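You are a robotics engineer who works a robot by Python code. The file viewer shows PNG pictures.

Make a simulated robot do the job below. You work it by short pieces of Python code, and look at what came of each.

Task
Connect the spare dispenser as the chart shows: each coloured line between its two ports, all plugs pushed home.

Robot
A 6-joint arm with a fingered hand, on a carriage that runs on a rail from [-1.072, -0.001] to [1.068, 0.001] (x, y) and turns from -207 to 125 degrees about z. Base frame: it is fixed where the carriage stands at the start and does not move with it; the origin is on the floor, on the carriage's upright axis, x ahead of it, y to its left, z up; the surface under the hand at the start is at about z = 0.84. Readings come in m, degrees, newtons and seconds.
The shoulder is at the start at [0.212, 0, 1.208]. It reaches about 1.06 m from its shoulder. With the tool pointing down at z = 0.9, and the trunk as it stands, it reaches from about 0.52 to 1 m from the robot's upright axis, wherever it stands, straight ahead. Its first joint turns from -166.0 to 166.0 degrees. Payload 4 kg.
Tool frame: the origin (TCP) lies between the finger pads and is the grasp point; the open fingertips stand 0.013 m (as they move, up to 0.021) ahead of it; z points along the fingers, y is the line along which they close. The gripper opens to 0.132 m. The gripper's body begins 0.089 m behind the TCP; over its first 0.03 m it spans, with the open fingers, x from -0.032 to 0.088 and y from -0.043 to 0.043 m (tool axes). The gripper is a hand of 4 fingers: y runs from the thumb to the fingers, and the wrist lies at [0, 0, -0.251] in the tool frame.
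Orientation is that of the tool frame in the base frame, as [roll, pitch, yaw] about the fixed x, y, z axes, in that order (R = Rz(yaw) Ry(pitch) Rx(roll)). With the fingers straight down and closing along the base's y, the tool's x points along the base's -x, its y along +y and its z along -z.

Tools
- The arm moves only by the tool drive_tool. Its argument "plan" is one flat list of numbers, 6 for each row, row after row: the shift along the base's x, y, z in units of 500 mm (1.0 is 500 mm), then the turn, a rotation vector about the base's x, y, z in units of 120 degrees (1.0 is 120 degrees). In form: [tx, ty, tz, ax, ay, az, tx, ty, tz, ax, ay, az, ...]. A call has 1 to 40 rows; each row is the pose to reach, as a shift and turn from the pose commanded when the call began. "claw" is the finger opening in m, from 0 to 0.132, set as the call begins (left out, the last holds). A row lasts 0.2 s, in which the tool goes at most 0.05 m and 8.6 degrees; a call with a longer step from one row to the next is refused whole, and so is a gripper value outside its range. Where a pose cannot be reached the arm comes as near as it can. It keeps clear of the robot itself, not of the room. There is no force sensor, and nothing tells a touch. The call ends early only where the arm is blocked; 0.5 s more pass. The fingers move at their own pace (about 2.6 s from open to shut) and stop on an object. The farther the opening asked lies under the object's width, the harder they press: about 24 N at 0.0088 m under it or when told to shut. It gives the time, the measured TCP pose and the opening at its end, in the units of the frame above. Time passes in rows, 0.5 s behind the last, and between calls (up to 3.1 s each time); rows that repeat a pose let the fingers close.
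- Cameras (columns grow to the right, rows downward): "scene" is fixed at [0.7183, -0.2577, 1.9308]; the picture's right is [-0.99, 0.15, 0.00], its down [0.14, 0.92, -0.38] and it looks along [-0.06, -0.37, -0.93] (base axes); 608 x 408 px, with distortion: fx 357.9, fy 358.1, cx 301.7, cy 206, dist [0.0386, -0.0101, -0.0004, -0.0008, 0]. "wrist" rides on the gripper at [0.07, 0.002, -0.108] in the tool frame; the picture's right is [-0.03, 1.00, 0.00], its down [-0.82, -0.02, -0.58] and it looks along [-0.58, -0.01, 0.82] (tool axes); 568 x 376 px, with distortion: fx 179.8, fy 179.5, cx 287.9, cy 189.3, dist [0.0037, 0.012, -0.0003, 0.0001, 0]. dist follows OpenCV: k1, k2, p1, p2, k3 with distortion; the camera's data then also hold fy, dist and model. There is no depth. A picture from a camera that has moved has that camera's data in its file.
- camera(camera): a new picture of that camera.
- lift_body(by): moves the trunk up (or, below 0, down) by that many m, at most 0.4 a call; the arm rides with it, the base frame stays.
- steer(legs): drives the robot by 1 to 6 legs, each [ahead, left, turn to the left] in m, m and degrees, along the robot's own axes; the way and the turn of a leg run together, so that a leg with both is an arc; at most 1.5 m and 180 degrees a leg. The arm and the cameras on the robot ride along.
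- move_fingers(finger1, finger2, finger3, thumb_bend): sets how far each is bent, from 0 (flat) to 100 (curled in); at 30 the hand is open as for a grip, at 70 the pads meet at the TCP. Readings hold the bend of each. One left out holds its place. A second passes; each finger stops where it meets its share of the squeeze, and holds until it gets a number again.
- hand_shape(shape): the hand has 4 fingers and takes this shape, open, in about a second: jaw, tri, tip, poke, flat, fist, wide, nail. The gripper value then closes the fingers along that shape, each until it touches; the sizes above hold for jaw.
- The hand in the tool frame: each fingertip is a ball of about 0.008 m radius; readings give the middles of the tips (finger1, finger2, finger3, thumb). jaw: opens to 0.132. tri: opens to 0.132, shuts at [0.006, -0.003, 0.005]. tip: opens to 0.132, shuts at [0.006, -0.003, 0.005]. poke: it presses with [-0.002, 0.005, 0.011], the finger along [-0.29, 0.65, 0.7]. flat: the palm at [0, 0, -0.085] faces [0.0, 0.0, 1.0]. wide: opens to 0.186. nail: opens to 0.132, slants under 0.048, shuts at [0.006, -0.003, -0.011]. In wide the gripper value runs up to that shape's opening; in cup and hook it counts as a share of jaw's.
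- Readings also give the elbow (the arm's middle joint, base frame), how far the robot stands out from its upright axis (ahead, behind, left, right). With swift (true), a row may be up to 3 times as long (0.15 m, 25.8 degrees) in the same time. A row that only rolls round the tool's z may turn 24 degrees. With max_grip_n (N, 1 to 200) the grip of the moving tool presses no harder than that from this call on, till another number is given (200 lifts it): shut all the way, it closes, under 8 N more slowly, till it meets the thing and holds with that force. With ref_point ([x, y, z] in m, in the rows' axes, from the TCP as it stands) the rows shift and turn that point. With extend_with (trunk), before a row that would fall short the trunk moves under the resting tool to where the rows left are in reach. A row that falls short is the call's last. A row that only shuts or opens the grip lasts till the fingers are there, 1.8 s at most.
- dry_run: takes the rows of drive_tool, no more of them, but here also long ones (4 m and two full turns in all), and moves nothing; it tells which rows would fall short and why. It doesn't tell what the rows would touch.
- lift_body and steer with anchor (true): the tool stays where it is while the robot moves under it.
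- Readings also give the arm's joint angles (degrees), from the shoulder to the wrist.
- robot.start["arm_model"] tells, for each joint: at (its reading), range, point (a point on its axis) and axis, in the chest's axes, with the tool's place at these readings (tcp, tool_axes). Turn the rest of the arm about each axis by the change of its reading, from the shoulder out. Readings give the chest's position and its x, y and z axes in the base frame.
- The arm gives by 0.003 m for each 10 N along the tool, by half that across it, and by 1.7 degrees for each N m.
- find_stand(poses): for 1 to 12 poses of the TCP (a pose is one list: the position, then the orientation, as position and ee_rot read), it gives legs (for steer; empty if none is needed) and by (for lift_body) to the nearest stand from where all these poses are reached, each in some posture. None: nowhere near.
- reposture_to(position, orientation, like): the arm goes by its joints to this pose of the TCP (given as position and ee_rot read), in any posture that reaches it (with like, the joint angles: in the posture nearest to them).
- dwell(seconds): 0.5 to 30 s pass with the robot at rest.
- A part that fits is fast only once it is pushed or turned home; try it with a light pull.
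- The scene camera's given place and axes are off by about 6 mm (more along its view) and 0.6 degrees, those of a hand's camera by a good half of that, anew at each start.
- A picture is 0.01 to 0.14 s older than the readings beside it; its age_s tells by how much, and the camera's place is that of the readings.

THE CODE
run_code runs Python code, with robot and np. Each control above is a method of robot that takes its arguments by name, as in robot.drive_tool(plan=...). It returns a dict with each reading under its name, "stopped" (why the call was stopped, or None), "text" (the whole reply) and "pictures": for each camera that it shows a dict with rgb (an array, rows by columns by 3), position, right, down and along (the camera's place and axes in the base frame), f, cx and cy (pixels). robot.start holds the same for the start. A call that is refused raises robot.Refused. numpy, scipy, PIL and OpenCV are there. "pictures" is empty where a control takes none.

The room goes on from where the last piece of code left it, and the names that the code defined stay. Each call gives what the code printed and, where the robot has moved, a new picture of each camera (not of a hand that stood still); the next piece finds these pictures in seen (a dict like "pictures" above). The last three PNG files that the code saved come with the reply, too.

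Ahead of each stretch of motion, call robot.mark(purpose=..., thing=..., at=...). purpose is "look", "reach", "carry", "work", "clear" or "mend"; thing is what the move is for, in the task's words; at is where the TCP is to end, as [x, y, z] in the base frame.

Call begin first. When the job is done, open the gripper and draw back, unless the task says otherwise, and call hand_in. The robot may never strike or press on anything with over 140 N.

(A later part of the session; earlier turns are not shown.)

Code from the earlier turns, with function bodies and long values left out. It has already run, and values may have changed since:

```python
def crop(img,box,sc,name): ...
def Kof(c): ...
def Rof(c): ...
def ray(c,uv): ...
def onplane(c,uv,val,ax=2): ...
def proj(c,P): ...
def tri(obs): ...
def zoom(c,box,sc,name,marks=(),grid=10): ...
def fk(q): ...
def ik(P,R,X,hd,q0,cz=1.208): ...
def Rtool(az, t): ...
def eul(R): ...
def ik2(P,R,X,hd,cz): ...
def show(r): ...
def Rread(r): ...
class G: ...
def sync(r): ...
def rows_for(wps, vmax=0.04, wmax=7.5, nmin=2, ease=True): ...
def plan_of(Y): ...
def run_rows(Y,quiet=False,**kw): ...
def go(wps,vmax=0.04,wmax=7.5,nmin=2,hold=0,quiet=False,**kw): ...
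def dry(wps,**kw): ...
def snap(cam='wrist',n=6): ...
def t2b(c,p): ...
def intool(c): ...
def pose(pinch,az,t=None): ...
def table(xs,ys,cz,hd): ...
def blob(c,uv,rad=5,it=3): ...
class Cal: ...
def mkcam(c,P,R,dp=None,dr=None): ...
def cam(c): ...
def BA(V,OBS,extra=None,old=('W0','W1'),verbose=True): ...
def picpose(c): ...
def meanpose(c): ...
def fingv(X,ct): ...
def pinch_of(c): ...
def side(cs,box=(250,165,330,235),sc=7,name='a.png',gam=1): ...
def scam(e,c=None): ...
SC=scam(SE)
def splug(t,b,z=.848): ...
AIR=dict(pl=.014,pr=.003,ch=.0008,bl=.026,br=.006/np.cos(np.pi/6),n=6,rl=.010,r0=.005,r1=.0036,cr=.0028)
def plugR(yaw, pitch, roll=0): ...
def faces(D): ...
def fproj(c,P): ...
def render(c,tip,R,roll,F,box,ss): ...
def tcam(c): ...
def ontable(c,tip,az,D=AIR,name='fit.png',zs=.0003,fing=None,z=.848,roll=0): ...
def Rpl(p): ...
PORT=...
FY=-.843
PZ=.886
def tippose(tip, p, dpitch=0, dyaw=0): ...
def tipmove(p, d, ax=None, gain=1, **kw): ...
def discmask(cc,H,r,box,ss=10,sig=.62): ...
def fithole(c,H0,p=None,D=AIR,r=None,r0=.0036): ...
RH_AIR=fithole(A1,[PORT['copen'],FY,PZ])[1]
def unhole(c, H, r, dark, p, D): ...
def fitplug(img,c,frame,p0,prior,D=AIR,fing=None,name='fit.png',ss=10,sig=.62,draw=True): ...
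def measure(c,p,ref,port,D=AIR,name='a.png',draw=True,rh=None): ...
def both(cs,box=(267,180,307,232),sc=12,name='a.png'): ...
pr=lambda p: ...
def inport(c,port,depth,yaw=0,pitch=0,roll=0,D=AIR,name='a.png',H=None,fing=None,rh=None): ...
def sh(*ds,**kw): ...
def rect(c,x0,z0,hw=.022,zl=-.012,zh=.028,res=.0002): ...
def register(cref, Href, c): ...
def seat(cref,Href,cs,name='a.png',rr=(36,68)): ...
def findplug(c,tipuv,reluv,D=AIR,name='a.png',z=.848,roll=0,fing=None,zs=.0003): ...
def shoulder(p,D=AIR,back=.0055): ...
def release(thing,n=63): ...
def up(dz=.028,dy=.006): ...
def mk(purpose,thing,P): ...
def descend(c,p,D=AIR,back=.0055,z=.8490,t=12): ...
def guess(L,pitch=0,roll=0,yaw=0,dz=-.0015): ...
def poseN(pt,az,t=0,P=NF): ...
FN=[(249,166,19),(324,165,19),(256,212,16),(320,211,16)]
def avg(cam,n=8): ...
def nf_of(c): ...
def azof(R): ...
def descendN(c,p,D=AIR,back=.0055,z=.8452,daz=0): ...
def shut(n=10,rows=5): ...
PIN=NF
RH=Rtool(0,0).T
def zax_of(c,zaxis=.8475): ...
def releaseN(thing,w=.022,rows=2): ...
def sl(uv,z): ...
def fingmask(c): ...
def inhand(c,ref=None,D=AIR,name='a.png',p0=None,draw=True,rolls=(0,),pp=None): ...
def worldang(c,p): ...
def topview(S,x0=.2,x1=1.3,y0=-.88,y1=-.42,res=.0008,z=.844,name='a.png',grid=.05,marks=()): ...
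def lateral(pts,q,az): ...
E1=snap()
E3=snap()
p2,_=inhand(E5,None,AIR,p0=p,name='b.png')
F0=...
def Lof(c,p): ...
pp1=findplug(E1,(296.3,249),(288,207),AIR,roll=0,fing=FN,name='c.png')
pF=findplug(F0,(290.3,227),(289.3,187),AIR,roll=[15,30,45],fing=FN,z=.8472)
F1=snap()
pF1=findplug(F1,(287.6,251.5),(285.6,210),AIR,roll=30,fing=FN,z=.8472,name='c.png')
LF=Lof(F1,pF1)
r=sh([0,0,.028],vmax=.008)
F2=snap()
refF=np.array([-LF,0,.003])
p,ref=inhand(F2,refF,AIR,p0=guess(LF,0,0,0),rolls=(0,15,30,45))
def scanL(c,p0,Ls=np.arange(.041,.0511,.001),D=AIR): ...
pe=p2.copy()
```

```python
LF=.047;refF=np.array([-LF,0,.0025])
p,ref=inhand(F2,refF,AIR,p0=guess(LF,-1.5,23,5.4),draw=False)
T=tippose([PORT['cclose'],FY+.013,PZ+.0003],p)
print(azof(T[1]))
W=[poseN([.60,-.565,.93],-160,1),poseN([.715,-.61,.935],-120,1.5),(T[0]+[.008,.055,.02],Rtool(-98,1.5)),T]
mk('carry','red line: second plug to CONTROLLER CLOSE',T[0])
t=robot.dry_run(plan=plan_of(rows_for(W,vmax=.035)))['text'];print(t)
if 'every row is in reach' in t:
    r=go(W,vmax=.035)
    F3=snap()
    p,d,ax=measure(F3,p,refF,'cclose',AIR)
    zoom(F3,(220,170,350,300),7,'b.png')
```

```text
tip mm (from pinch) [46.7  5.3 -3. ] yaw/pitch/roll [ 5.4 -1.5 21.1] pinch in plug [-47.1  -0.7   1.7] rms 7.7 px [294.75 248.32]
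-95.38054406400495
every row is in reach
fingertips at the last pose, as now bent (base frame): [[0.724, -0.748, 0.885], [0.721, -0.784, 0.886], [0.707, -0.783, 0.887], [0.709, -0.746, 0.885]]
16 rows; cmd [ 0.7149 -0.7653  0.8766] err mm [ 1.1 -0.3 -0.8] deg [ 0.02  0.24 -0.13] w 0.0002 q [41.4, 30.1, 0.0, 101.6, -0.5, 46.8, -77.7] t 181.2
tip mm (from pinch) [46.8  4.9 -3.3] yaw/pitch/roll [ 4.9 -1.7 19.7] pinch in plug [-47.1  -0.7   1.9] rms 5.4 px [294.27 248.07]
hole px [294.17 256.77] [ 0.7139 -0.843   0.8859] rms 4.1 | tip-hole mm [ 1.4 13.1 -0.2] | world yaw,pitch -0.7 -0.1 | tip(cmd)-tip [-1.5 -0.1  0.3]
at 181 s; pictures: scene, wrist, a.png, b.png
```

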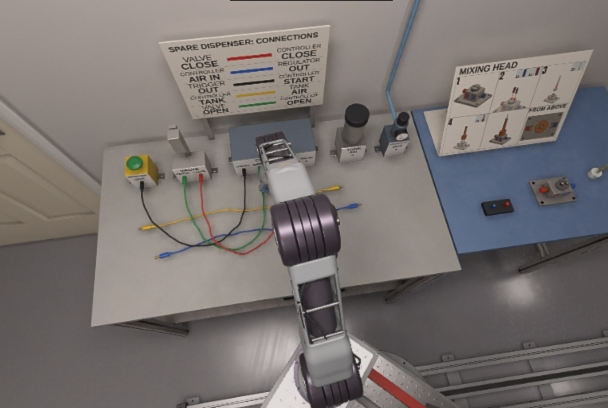

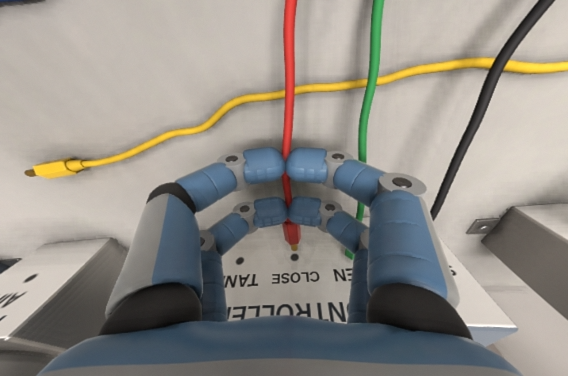

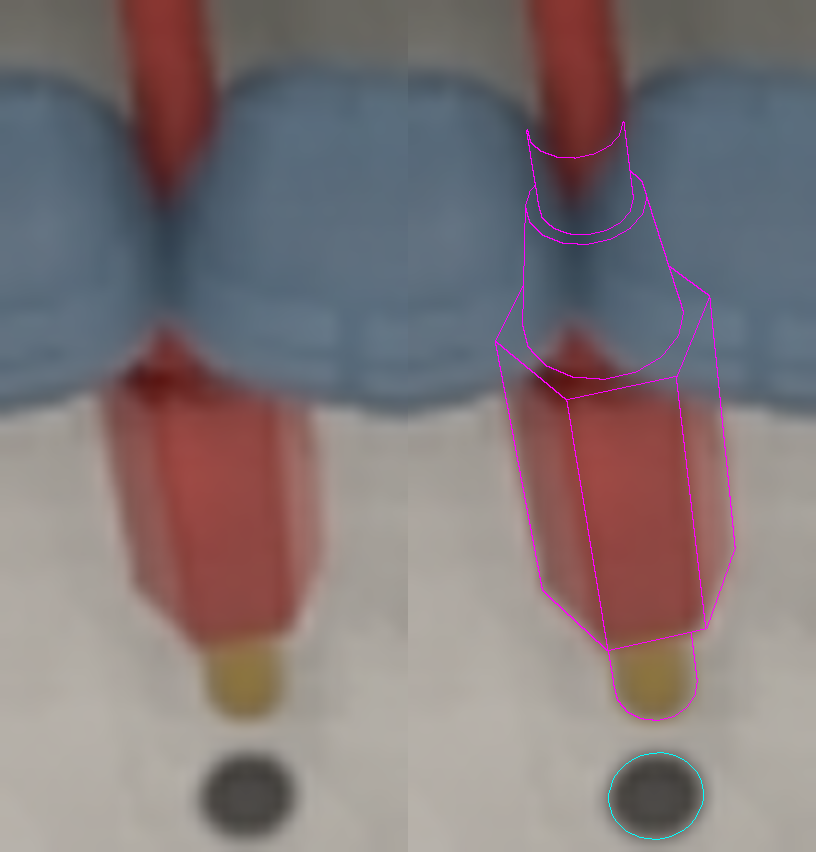

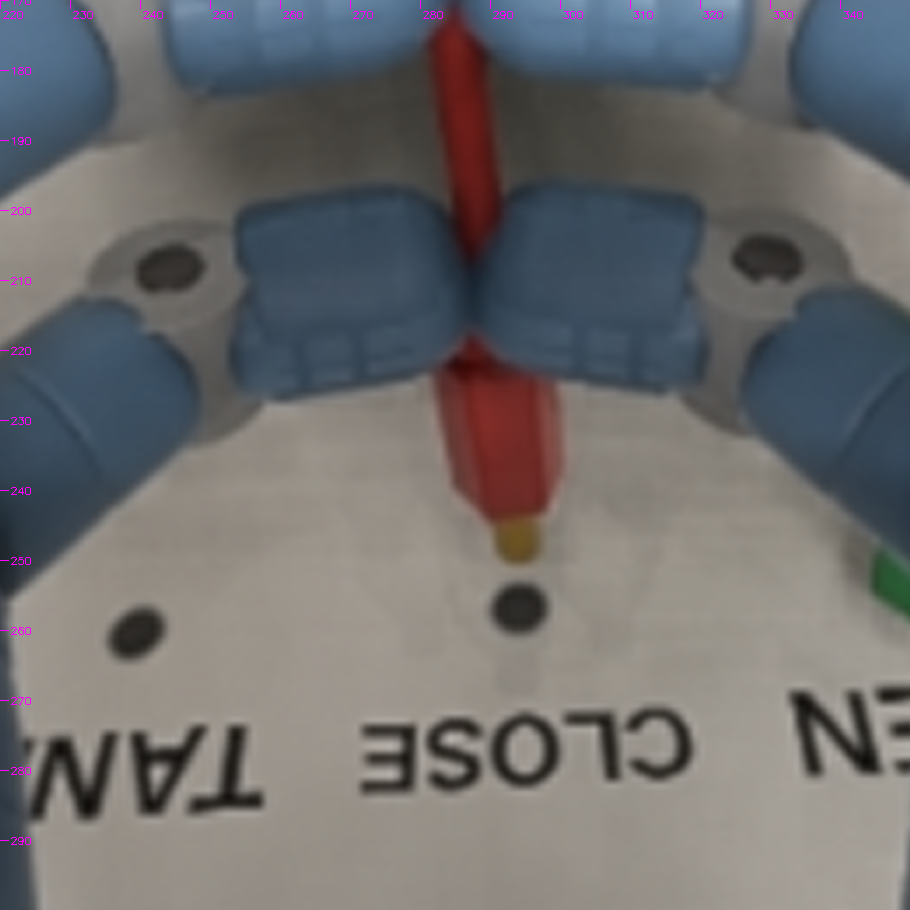

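```python
cc=cam(F3);HF=fithole(F3,[PORT['cclose'],FY,PZ],r=RH_AIR)[0]
v=np.array(cc['position'])-HF;v=v/v[1];print('ray',v)
tgt=v*.003+[0,0,-.0004]
r=go([tipmove(p,tgt-d)],vmax=.008)
F4=snap()
p,d,ax=measure(F4,p,refF,'cclose',AIR)
H4,_=register(F3,HF,F4);cc=cam(F4);d=cc['tP']+cc['tR']@p[:3]-H4;print('registered tip-hole',(d*1e3).round(1),'off ray',((d-v*d[1])*1e3).round(1))
```

```text
ray [0.081  1.     0.6266]
3 rows; cmd [ 0.7138 -0.7754  0.8783] err mm [0.2 0.8 0.3] deg [-0.08  0.25 -0.13] w 0.0002 q [41.7, 31.1, 0.0, 99.5, -0.6, 47.8, -77.9] t 182.4
tip mm (from pinch) [46.9  4.8 -3. ] yaw/pitch/roll [ 4.7 -1.  19.8] pinch in plug [-47.1  -0.7   2.2] rms 5.1 px [294.14 248.4 ]
hole px [294.96 248.69] [ 0.7139 -0.843   0.886 ] rms 5.1 | tip-hole mm [-0.5  3.1  1.7] | world yaw,pitch -0.8 0.6 | tip(cmd)-tip [-0.9 -0.3  0.2]
registered tip-hole [-0.4  3.1  1.8] off ray [-0.7  0.  -0.1]
at 182 s; pictures: scene, wrist, a.png
```

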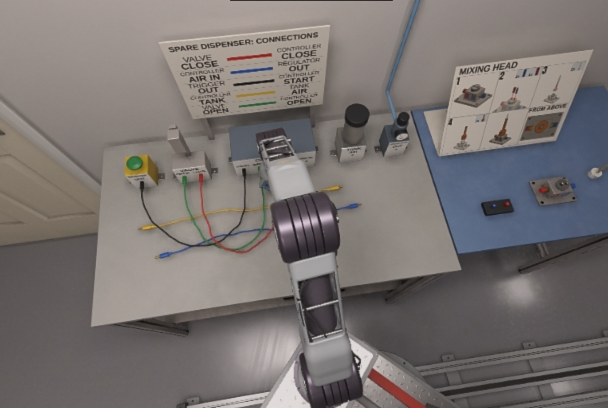

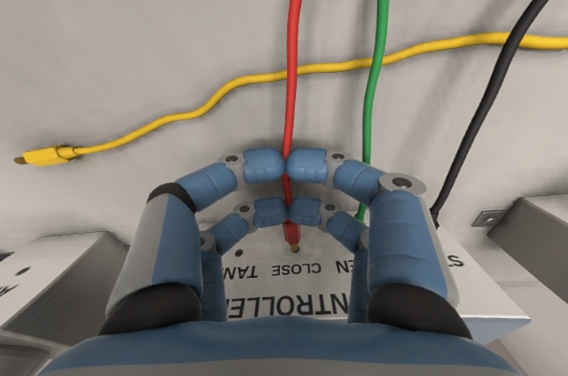

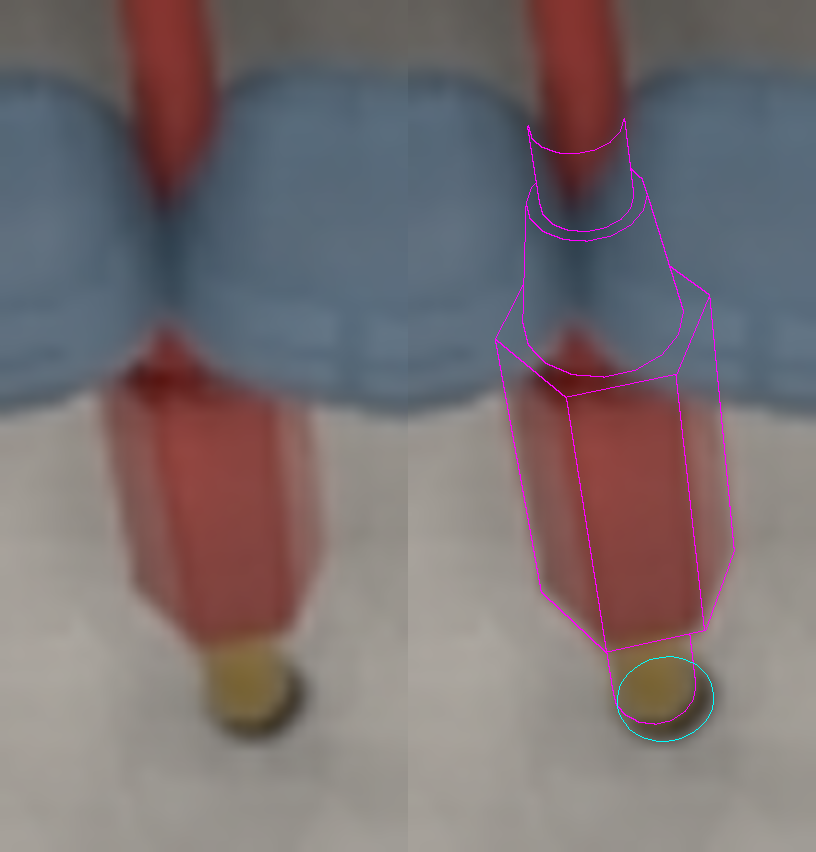

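```python
mk('work','red line: push plug home in CONTROLLER CLOSE',G.P+[.0004,-.023,-.002])
r=sh([.0004,-.0037,-.0021],[.0004,-.007,-.0021],vmax=.003)
F5=snap()
seat(F3,HF,[F4,F5])
both([F4,F5],(282,234,306,260),20,'b.png')
```

```text
5 rows; cmd [ 0.7142 -0.7824  0.8762] err mm [ 1.7 -0.8 -1.3] deg [-0.08  0.25 -0.13] w 0.0002 q [41.7, 32.0, 0.0, 98.3, -0.6, 48.1, -77.9] t 183.9
[ 0.7139 -0.843   0.886 ] 0.97 pinch [ 0.7132 -0.7927  0.8894]
[ 0.7135 -0.843   0.8868] 0.97 pinch [ 0.7134 -0.7997  0.8874]
at 184 s; pictures: scene, wrist, a.png, b.png
```

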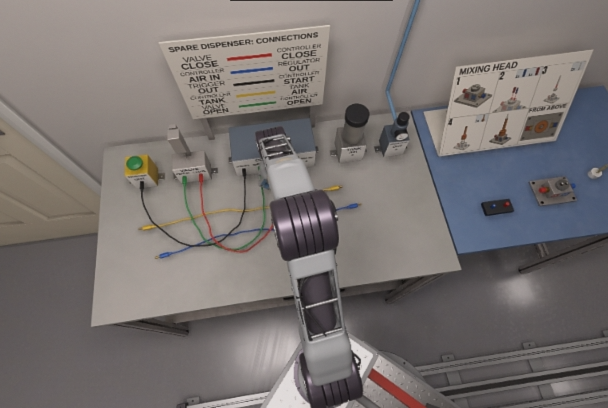

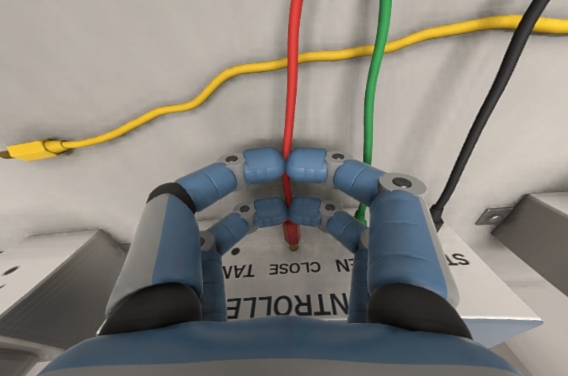

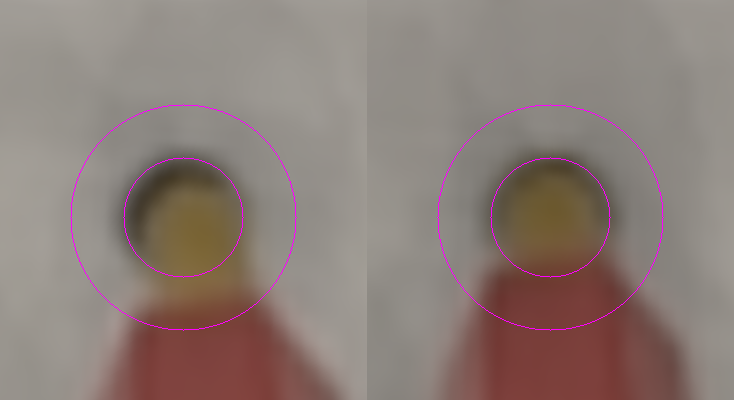

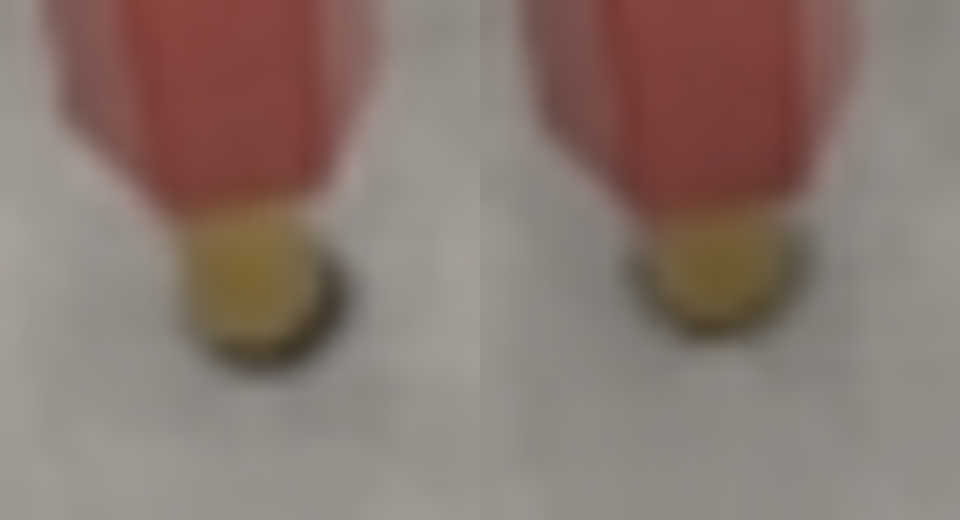

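```python
r=sh([0,-.019,0],vmax=.004,max_grip_n=200)
print('lag',(np.array(r['position'])-G.P)*1e3)
F6=snap()
seat(F3,HF,[F5,F6])
both([F5,F6],(255,190,325,260),7,'b.png')
```

```text
7 rows; cmd [ 0.7142 -0.8014  0.8762] err mm [ 2.2  6.2 -1.7] deg [ 0.12  0.23 -0.23] w 0.0002 q [41.8, 33.6, 0.0, 95.4, -0.6, 49.5, -78.0] t 185.5
lag [ 2.1864  6.1724 -1.6613]
[ 0.7135 -0.843   0.8868] 0.97 pinch [ 0.7134 -0.7997  0.8874]
[ 0.7139 -0.843   0.886 ] 0.96 pinch [ 0.7137 -0.8123  0.8861]
at 187 s; pictures: scene, wrist, a.png, b.png
```

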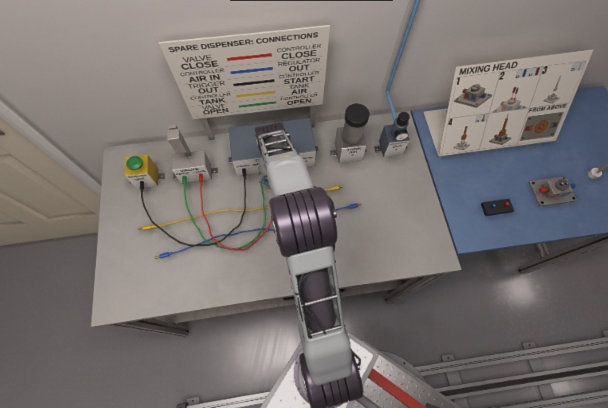

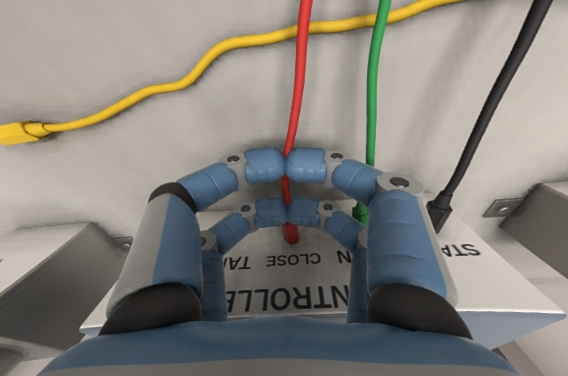

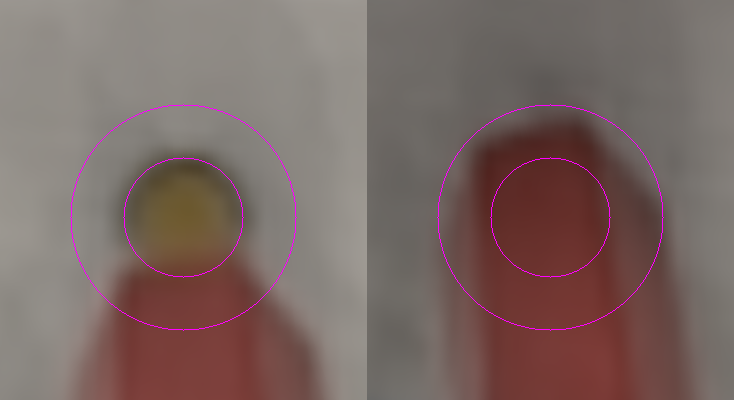

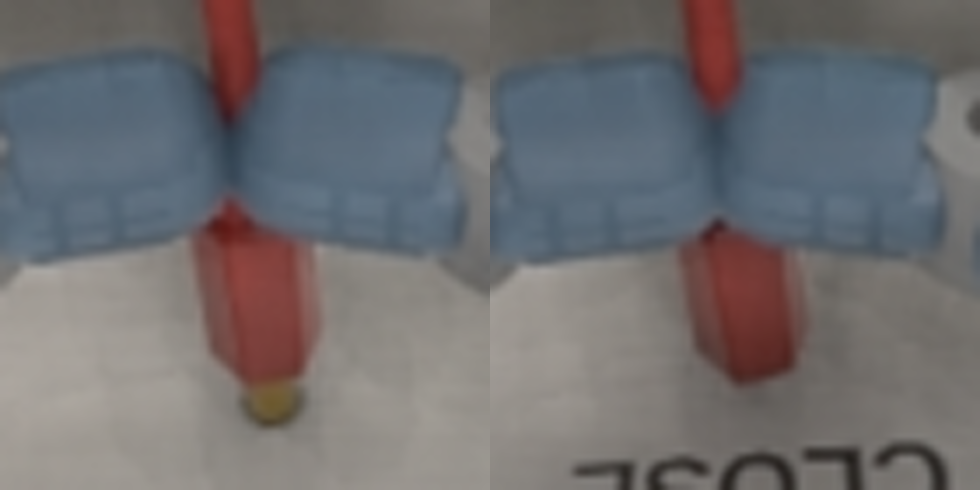

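```python
r=sh([0,-.0018,0],vmax=.004)
print('lag',(np.array(r['position'])-G.P)*1e3)
F7=snap()
seat(F3,HF,[F6,F7])
```

```text
2 rows; cmd [ 0.7142 -0.8032  0.8762] err mm [ 2.1  7.9 -1.7] deg [ 0.13  0.33 -0.23] w 0.0002 q [41.8, 33.7, 0.0, 95.4, -0.6, 49.6, -78.0] t 191.3
lag [ 2.0864  7.8724 -1.6613]
[ 0.7139 -0.843   0.886 ] 0.96 pinch [ 0.7137 -0.8123  0.8861]
[ 0.7139 -0.843   0.886 ] 0.96 pinch [ 0.7135 -0.8124  0.8861]
at 199 s; pictures: scene, wrist, a.png
```

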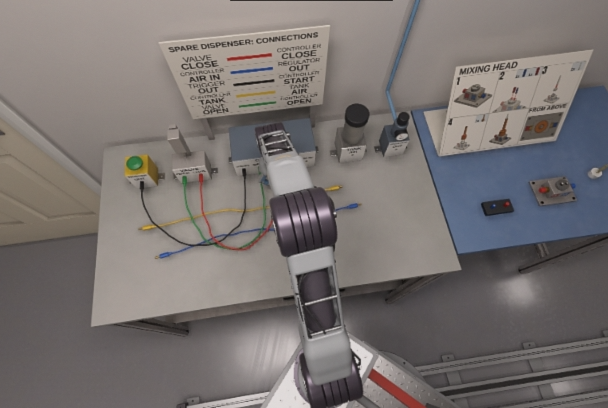

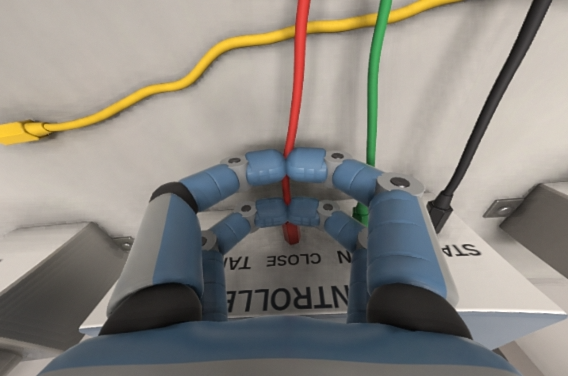

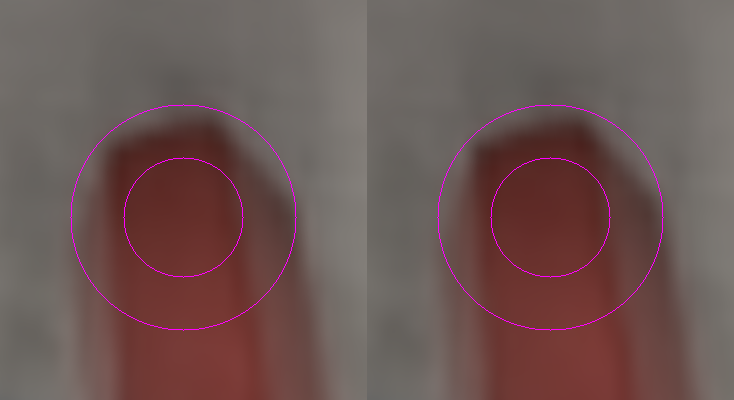

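```python
mk('work','red line: light pull on plug in CONTROLLER CLOSE',G.P+[0,.0098,0])
r=sh([0,.0098,0],vmax=.005)
print('lag',(np.array(r['position'])-G.P)*1e3)
F8=snap(n=3)
seat(F3,HF,[F7,F8])
S=snap('scene',4);topview(S,name='b.png');topview(S,.78,1.22,-.86,-.5,.0004,name='c.png',grid=.02)
```

```text
4 rows; cmd [ 0.7142 -0.7934  0.8762] err mm [ 1.  -0.  -1.1] deg [-0.28  0.27 -0.13] w 0.0002 q [41.8, 33.1, 0.0, 96.2, -0.6, 49.0, -78.0] t 200.0
lag [ 0.9864 -0.0276 -1.0613]
[ 0.7139 -0.843   0.886 ] 0.96 pinch [ 0.7135 -0.8124  0.8861]
[ 0.7141 -0.843   0.8866] 0.95 pinch [ 0.7133 -0.8092  0.8881]
at 200 s; pictures: scene, wrist, a.png, b.png, c.png
```

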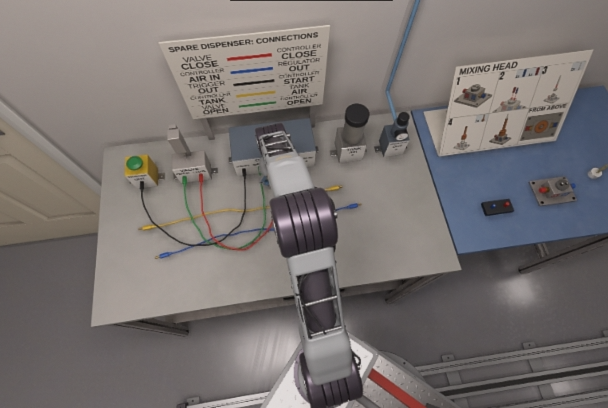

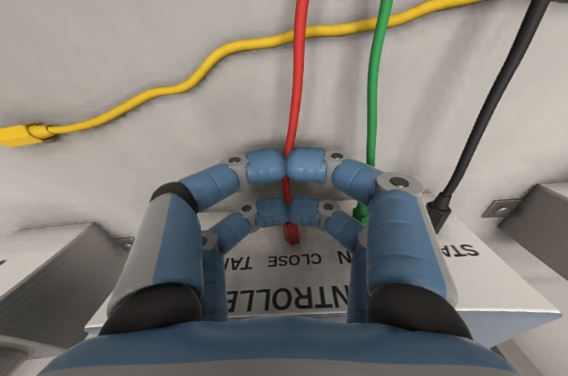

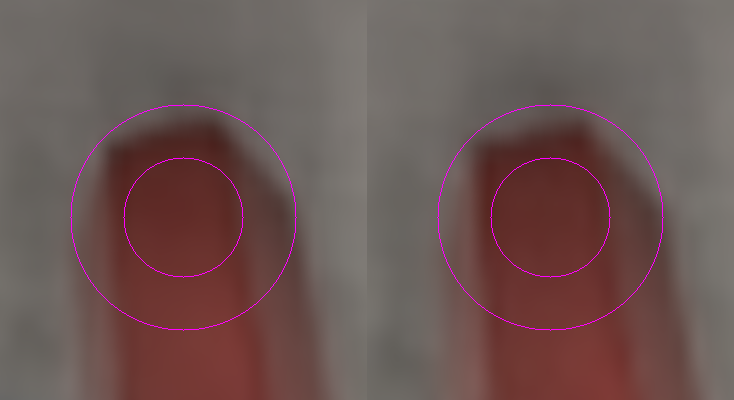

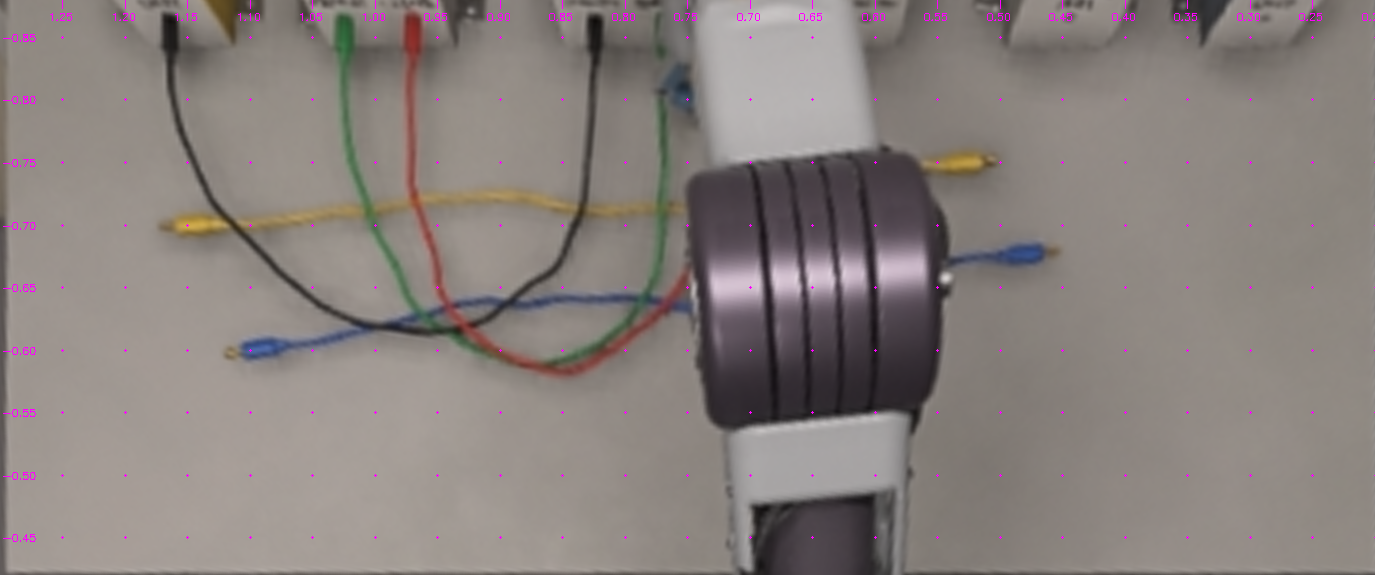

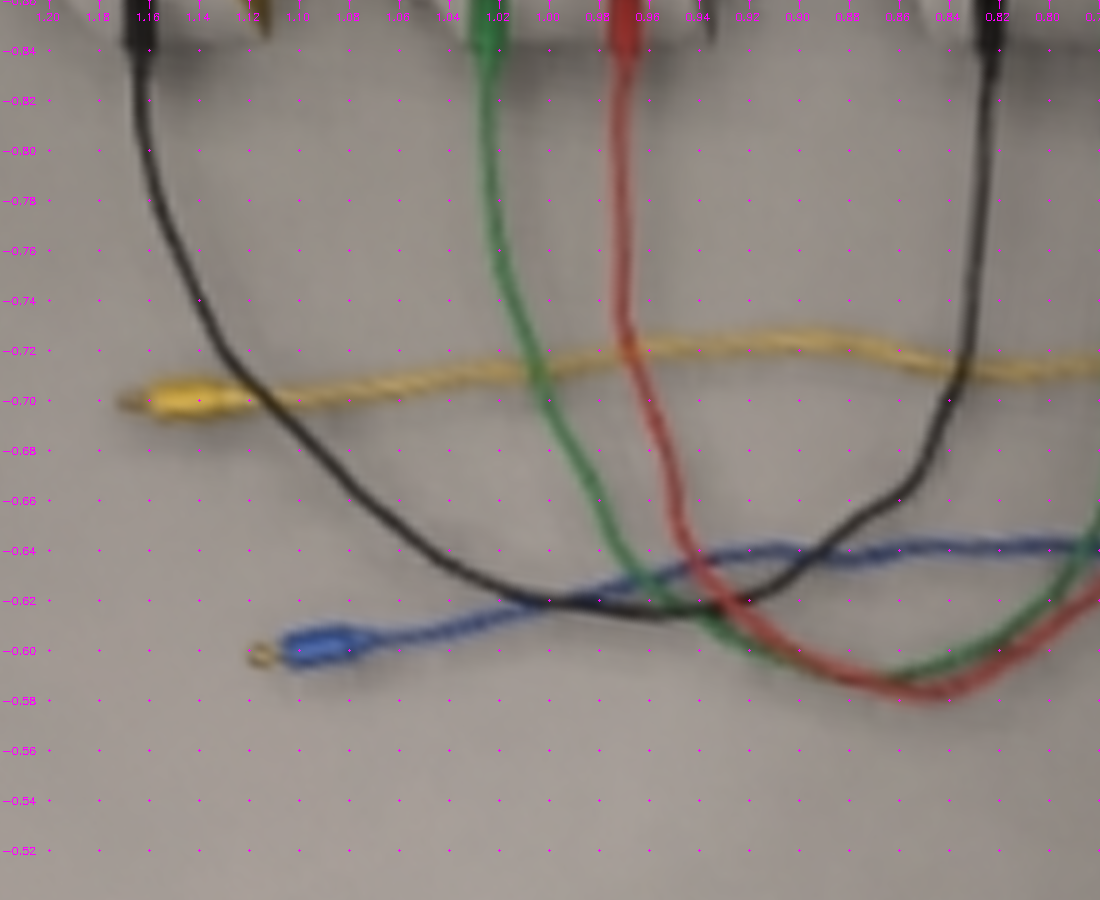

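```python
pre=poseN([1.073,-.6035,.877],2)
W=[up(),poseN([.79,-.735,.945],-72),poseN([1.02,-.625,.92],-12),pre]
t=robot.dry_run(plan=plan_of(rows_for(W)))['text'];print(t)
if 'every row is in reach' in t:
    releaseN('red line plug in CONTROLLER CLOSE',w=.018)
    mk('reach','blue line: left plug',poseN([1.073,-.6035,.8452],2)[0])
    r=go(W)
    H0=snap(); zoom(H0,(210,100,360,250),7,'a.png')
```

```text
every row is in reach
fingertips at the last pose, as now bent (base frame): [[1.037, -0.598, 0.875], [1.073, -0.598, 0.875], [1.074, -0.61, 0.876], [1.038, -0.612, 0.875]]
16 rows; cmd [ 1.055  -0.6041  0.866 ] err mm [-0.4 -0.4 -1.1] deg [-0.5  -0.12 -0.1 ] w 0.0189 q [2.6, 31.8, 0.0, 100.4, -0.3, 47.3, -136.3] t 205.0
at 205 s; pictures: scene, wrist, a.png
```

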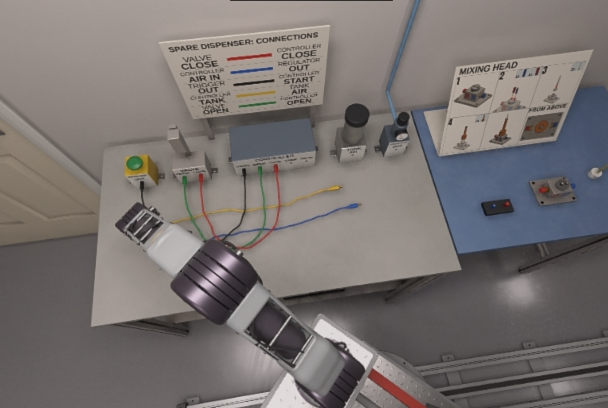

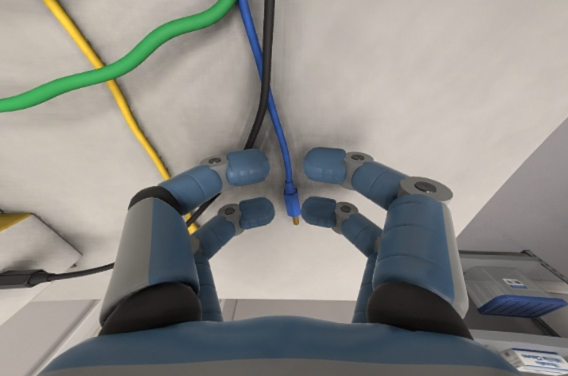

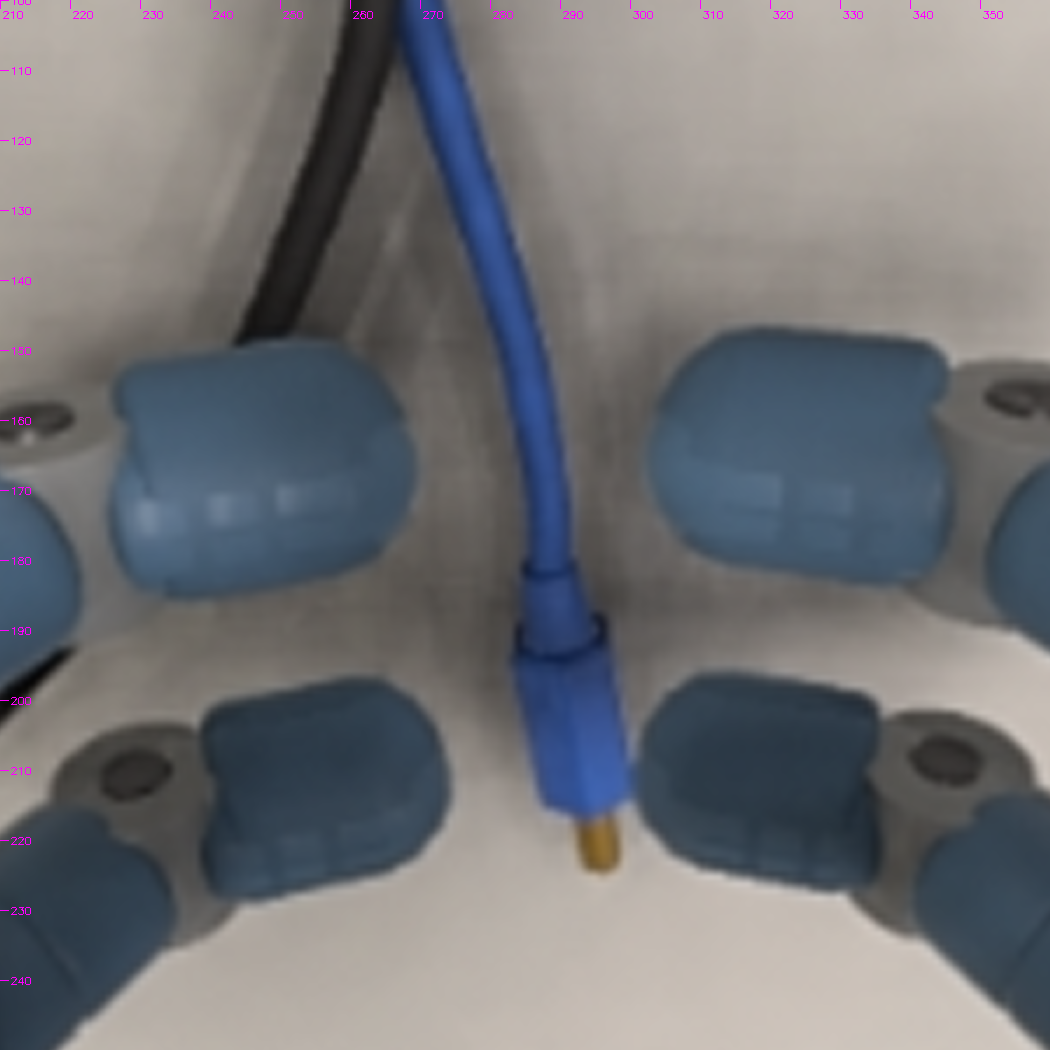

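```python
S2=snap('scene',6)
both([S,S2],(160,165,290,265),6,'a.png')
cc=cam(H0)
for uv in[(5,105),(60,87),(110,72),(150,43),(200,20),(228,3)]:
    print(uv,[ (z,onplane(cc,uv,z)[:2].round(3).tolist(),proj(SC,onplane(cc,uv,z)).round(0).tolist()) for z in(.846,.87,.89)])
zoom(H0,(0,0,300,200),4,'b.png')
```

```text
(5, 105) [(0.846, [1.015, -0.777], [188.0, 199.0]), (0.87, [1.009, -0.744], [188.0, 206.0]), (0.89, [1.005, -0.716], [187.0, 211.0])]
(60, 87) [(0.846, [1.003, -0.74], [192.0, 209.0]), (0.87, [1.0, -0.713], [191.0, 214.0]), (0.89, [0.997, -0.692], [190.0, 218.0])]
(110, 72) [(0.846, [0.994, -0.707], [195.0, 218.0]), (0.87, [0.993, -0.687], [193.0, 222.0]), (0.89, [0.991, -0.671], [192.0, 224.0])]
(150, 43) [(0.846, [0.981, -0.679], [199.0, 226.0]), (0.87, [0.982, -0.664], [197.0, 228.0]), (0.89, [0.983, -0.652], [195.0, 229.0])]
(200, 20) [(0.846, [0.971, -0.65], [203.0, 234.0]), (0.87, [0.974, -0.641], [200.0, 235.0]), (0.89, [0.976, -0.634], [198.0, 235.0])]
(228, 3) [(0.846, [0.965, -0.635], [205.0, 238.0]), (0.87, [0.969, -0.629], [202.0, 238.0]), (0.89, [0.972, -0.624], [199.0, 238.0])]
at 205 s; pictures: a.png, b.png
```

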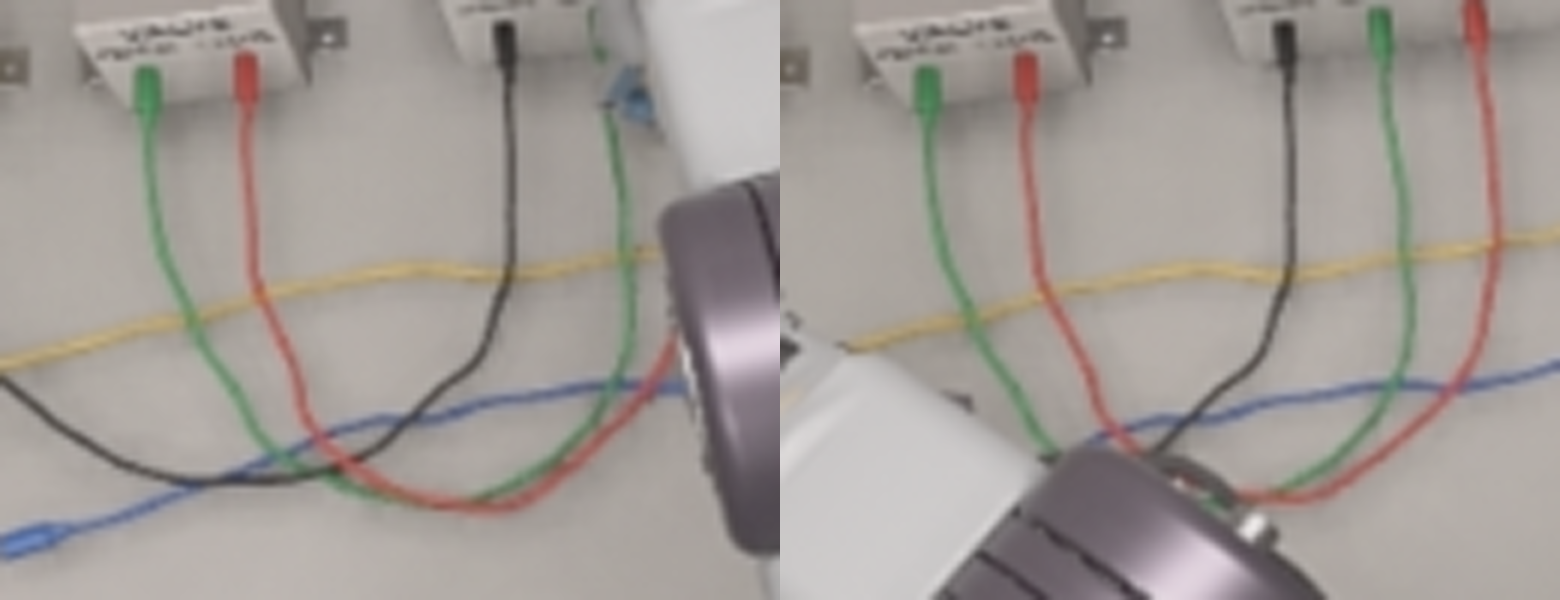

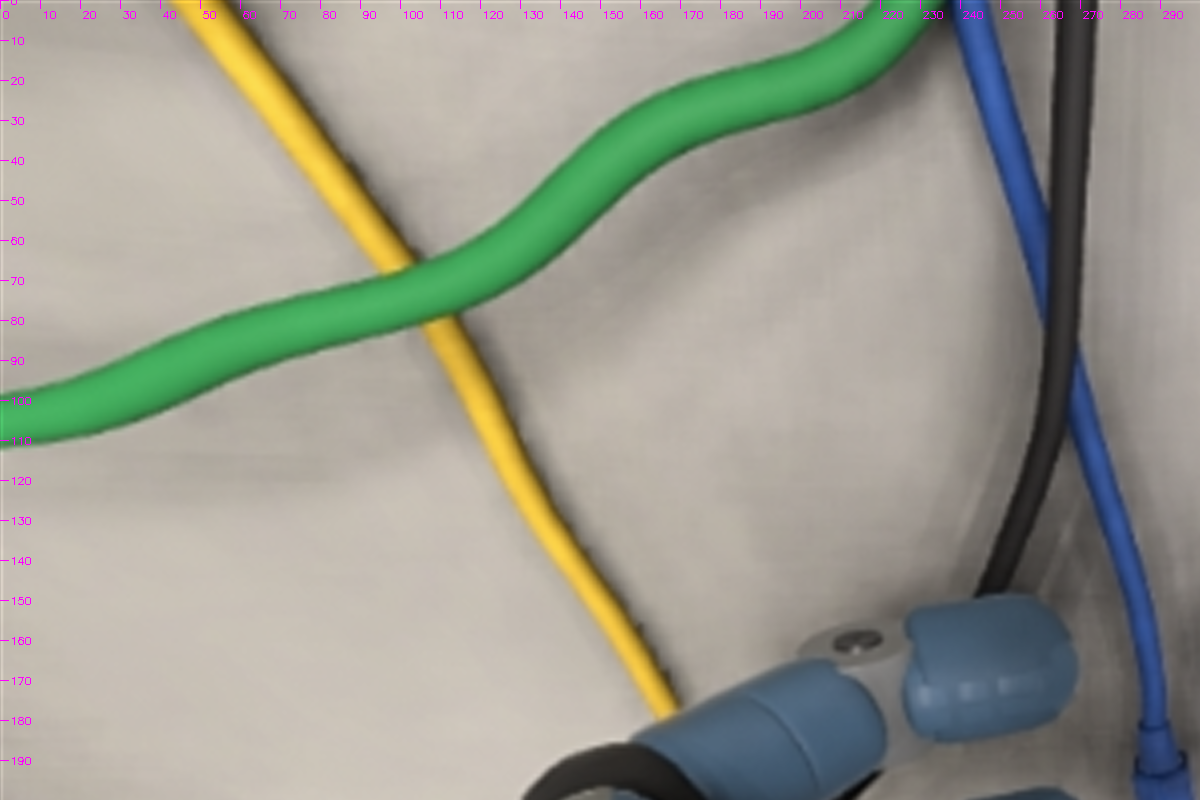

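```python
pH=findplug(H0,(295.5,223),(288.7,182),AIR,roll=[0,15,30,45],fing=FN)
cc=cam(H0);q=shoulder(pH,AIR,.006)
print(q, azof(cc['tR']), nf_of(H0))
lateral([('blue',(288.3,170)),('blue',(285.5,150)),('blue',(283.5,140)),('blue',(280.5,130)),('blue',(277,120)),('black',(248,148)),('black',(251.5,140)),('black',(255.5,130)),('black',(259,120))],q,2)
```

```text
by hand: len 0.0481 az 8.6 | fit tip [ 1.114  -0.5961  0.848 ] az,pitch,roll [ 9.5 -0.2  5.3] rms 10.1
[ 1.0694 -0.6035  0.8495] 1.8964798149681878 [ 1.0736 -0.6046  0.8754]
blue (288.3, 170) [ 1.0579 -0.6044  0.8438] along,lat mm -11.5 -0.4
blue (285.5, 150) [ 1.0408 -0.6067  0.8438] along,lat mm -28.7 -2.1
blue (283.5, 140) [ 1.0331 -0.6081  0.8438] along,lat mm -36.4 -3.3
blue (280.5, 130) [ 1.0259 -0.6102  0.8438] along,lat mm -43.7 -5.1
blue (277, 120) [ 1.0192 -0.6125  0.8438] along,lat mm -50.4 -7.2
black (248, 148) [ 1.0396 -0.6345  0.8438] along,lat mm -30.8 -29.9
black (251.5, 140) [ 1.0334 -0.6313  0.8438] along,lat mm -36.9 -26.5
black (255.5, 130) [ 1.0262 -0.6277  0.8438] along,lat mm -44.0 -22.6
black (259, 120) [ 1.0194 -0.6247  0.8438] along,lat mm -50.7 -19.4
at 205 s; pictures: a.png
```

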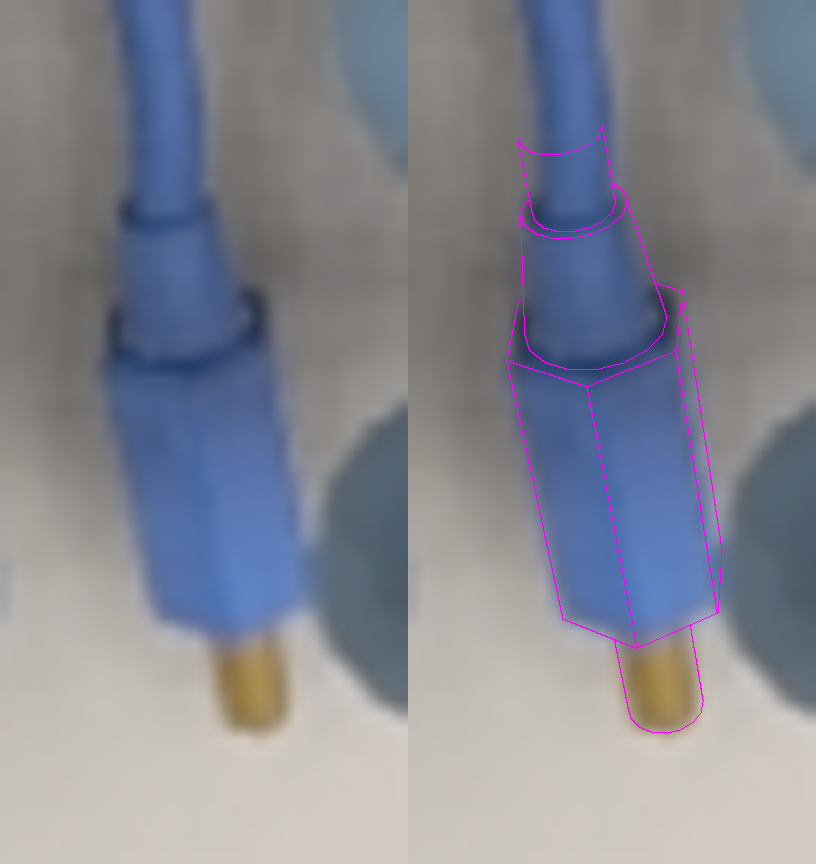

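```python
r=descendN(H0,pH,back=.006,daz=-7)
H1=snap()
zoom(H1,(200,110,380,270),6,'b.png')
print(r['fingertips'])
```

```text
4 rows; cmd [ 1.0508 -0.6032  0.8342] err mm [ 1.  -1.7  4. ] deg [-0.69 -0.23 -0.28] w 0.019 q [2.8, 33.8, 0.0, 102.1, -0.5, 43.5, -136.9] t 206.0
[[0.0182, 0.0166, -0.011], [-0.018, 0.0166, -0.0108], [-0.0178, -0.0171, -0.0112], [0.0181, -0.0168, -0.0105]]
at 206 s; pictures: scene, wrist, b.png
```

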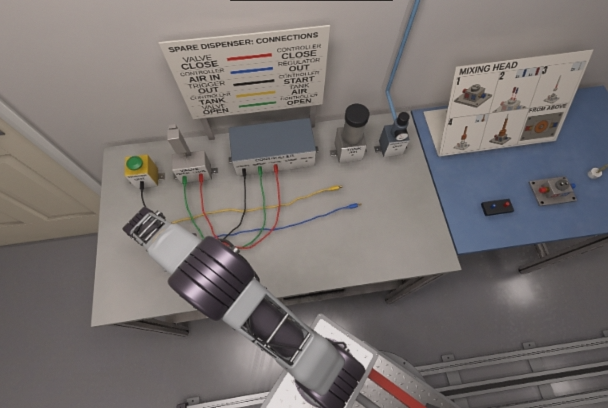

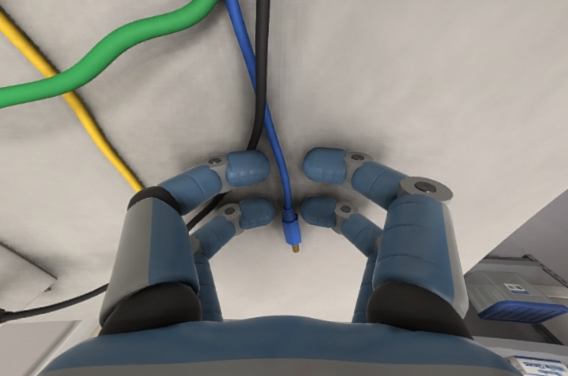

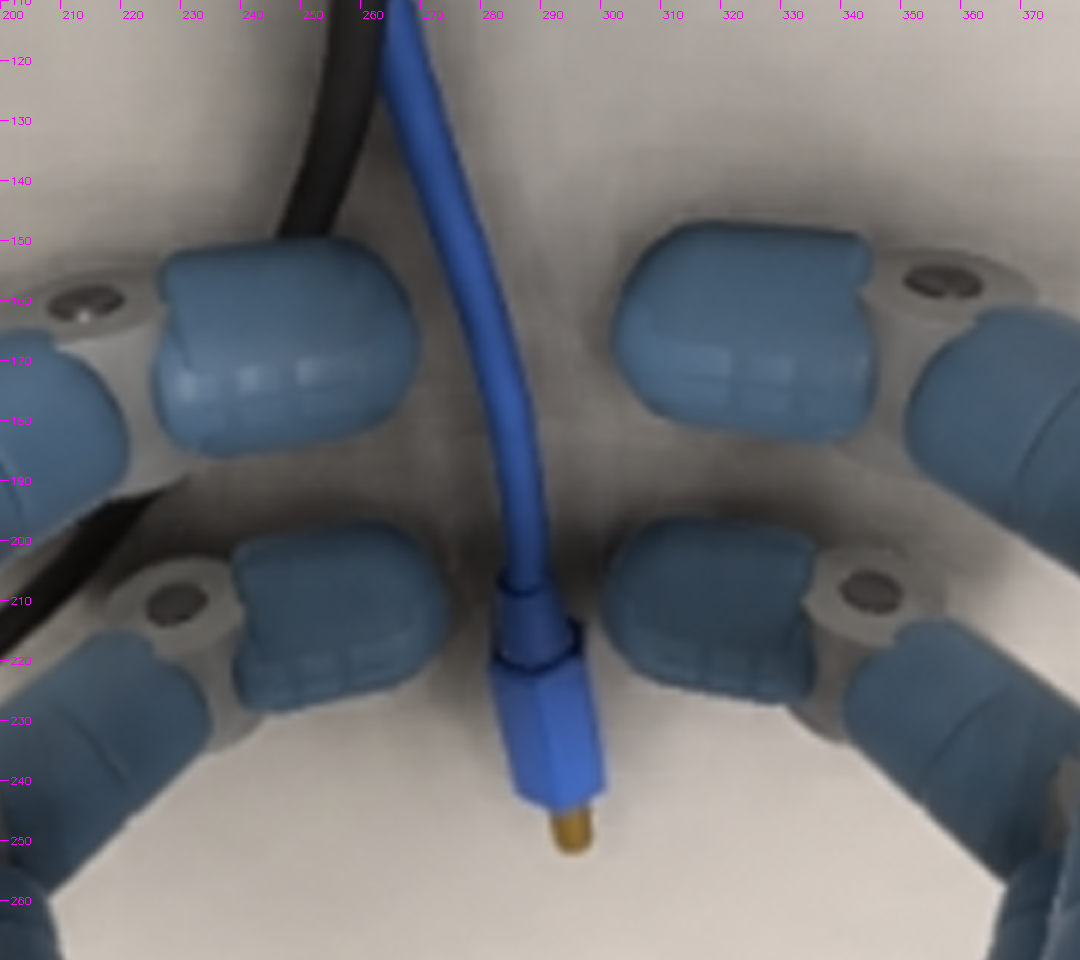

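```python
pH1=findplug(H1,(295.3,250.7),(287.5,208.5),AIR,roll=0,fing=FN,z=.848,name='c.png');LH=Lof(H1,pH1)
shut(12,4)
mk('carry','blue line: first plug round the loops to CONTROLLER AIR IN',poseN([PORT['airin'],FY+.06,PZ],-90)[0])
r=sh([0,.001,.009],[0,.016,.022],vmax=.008)
H2=snap()
zoom(H2,(230,140,350,270),7,'b.png')
print(r['fingertips'])
refH=np.array([-LH,0,.003])
p,ref=inhand(H2,refH,AIR,p0=guess(LH,0,0,3),rolls=(0,15,30,45))
```

```text
by hand: len 0.0491 az 8.9 | fit tip [ 1.1143 -0.5968  0.848 ] az,pitch,roll [9.4 0.2 2.4] rms 8.7
L mm 45.1 pinch z 0.8481
4 rows; cmd [ 1.0508 -0.6032  0.8342] err mm [ 0.4 -2.2  1.5] deg [-0.59 -0.13 -0.08] w 0.0023 q [2.9, 34.0, 0.0, 101.9, -0.6, 43.6, -137.1] t 208.6
0.0023 [[0.0178, 0.0031, -0.0116], [-0.0182, 0.0062, -0.0131], [-0.0186, -0.0067, -0.0118], [0.0181, -0.0126, -0.011]]
6 rows; cmd [ 1.0508 -0.5872  0.8562] err mm [ 1.9 -0.6 -1.9] deg [-0.29 -0.21 -0.18] w 0.0 q [1.6, 31.1, 0.0, 103.7, -0.1, 44.8, -136.0] t 210.3
[[0.0185, 0.0026, -0.0098], [-0.018, 0.006, -0.0102], [-0.0182, -0.0072, -0.0113], [0.0183, -0.0129, -0.0102]]
tip mm (from pinch) [43.8  9.3 -4.4] yaw/pitch/roll [12.5 -5.  37.6] pinch in plug [-45.1  -0.2   0.5] rms 16.9 px [299.26 244.81]
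at 210 s; pictures: scene, wrist, c.png, b.png, a.png
```

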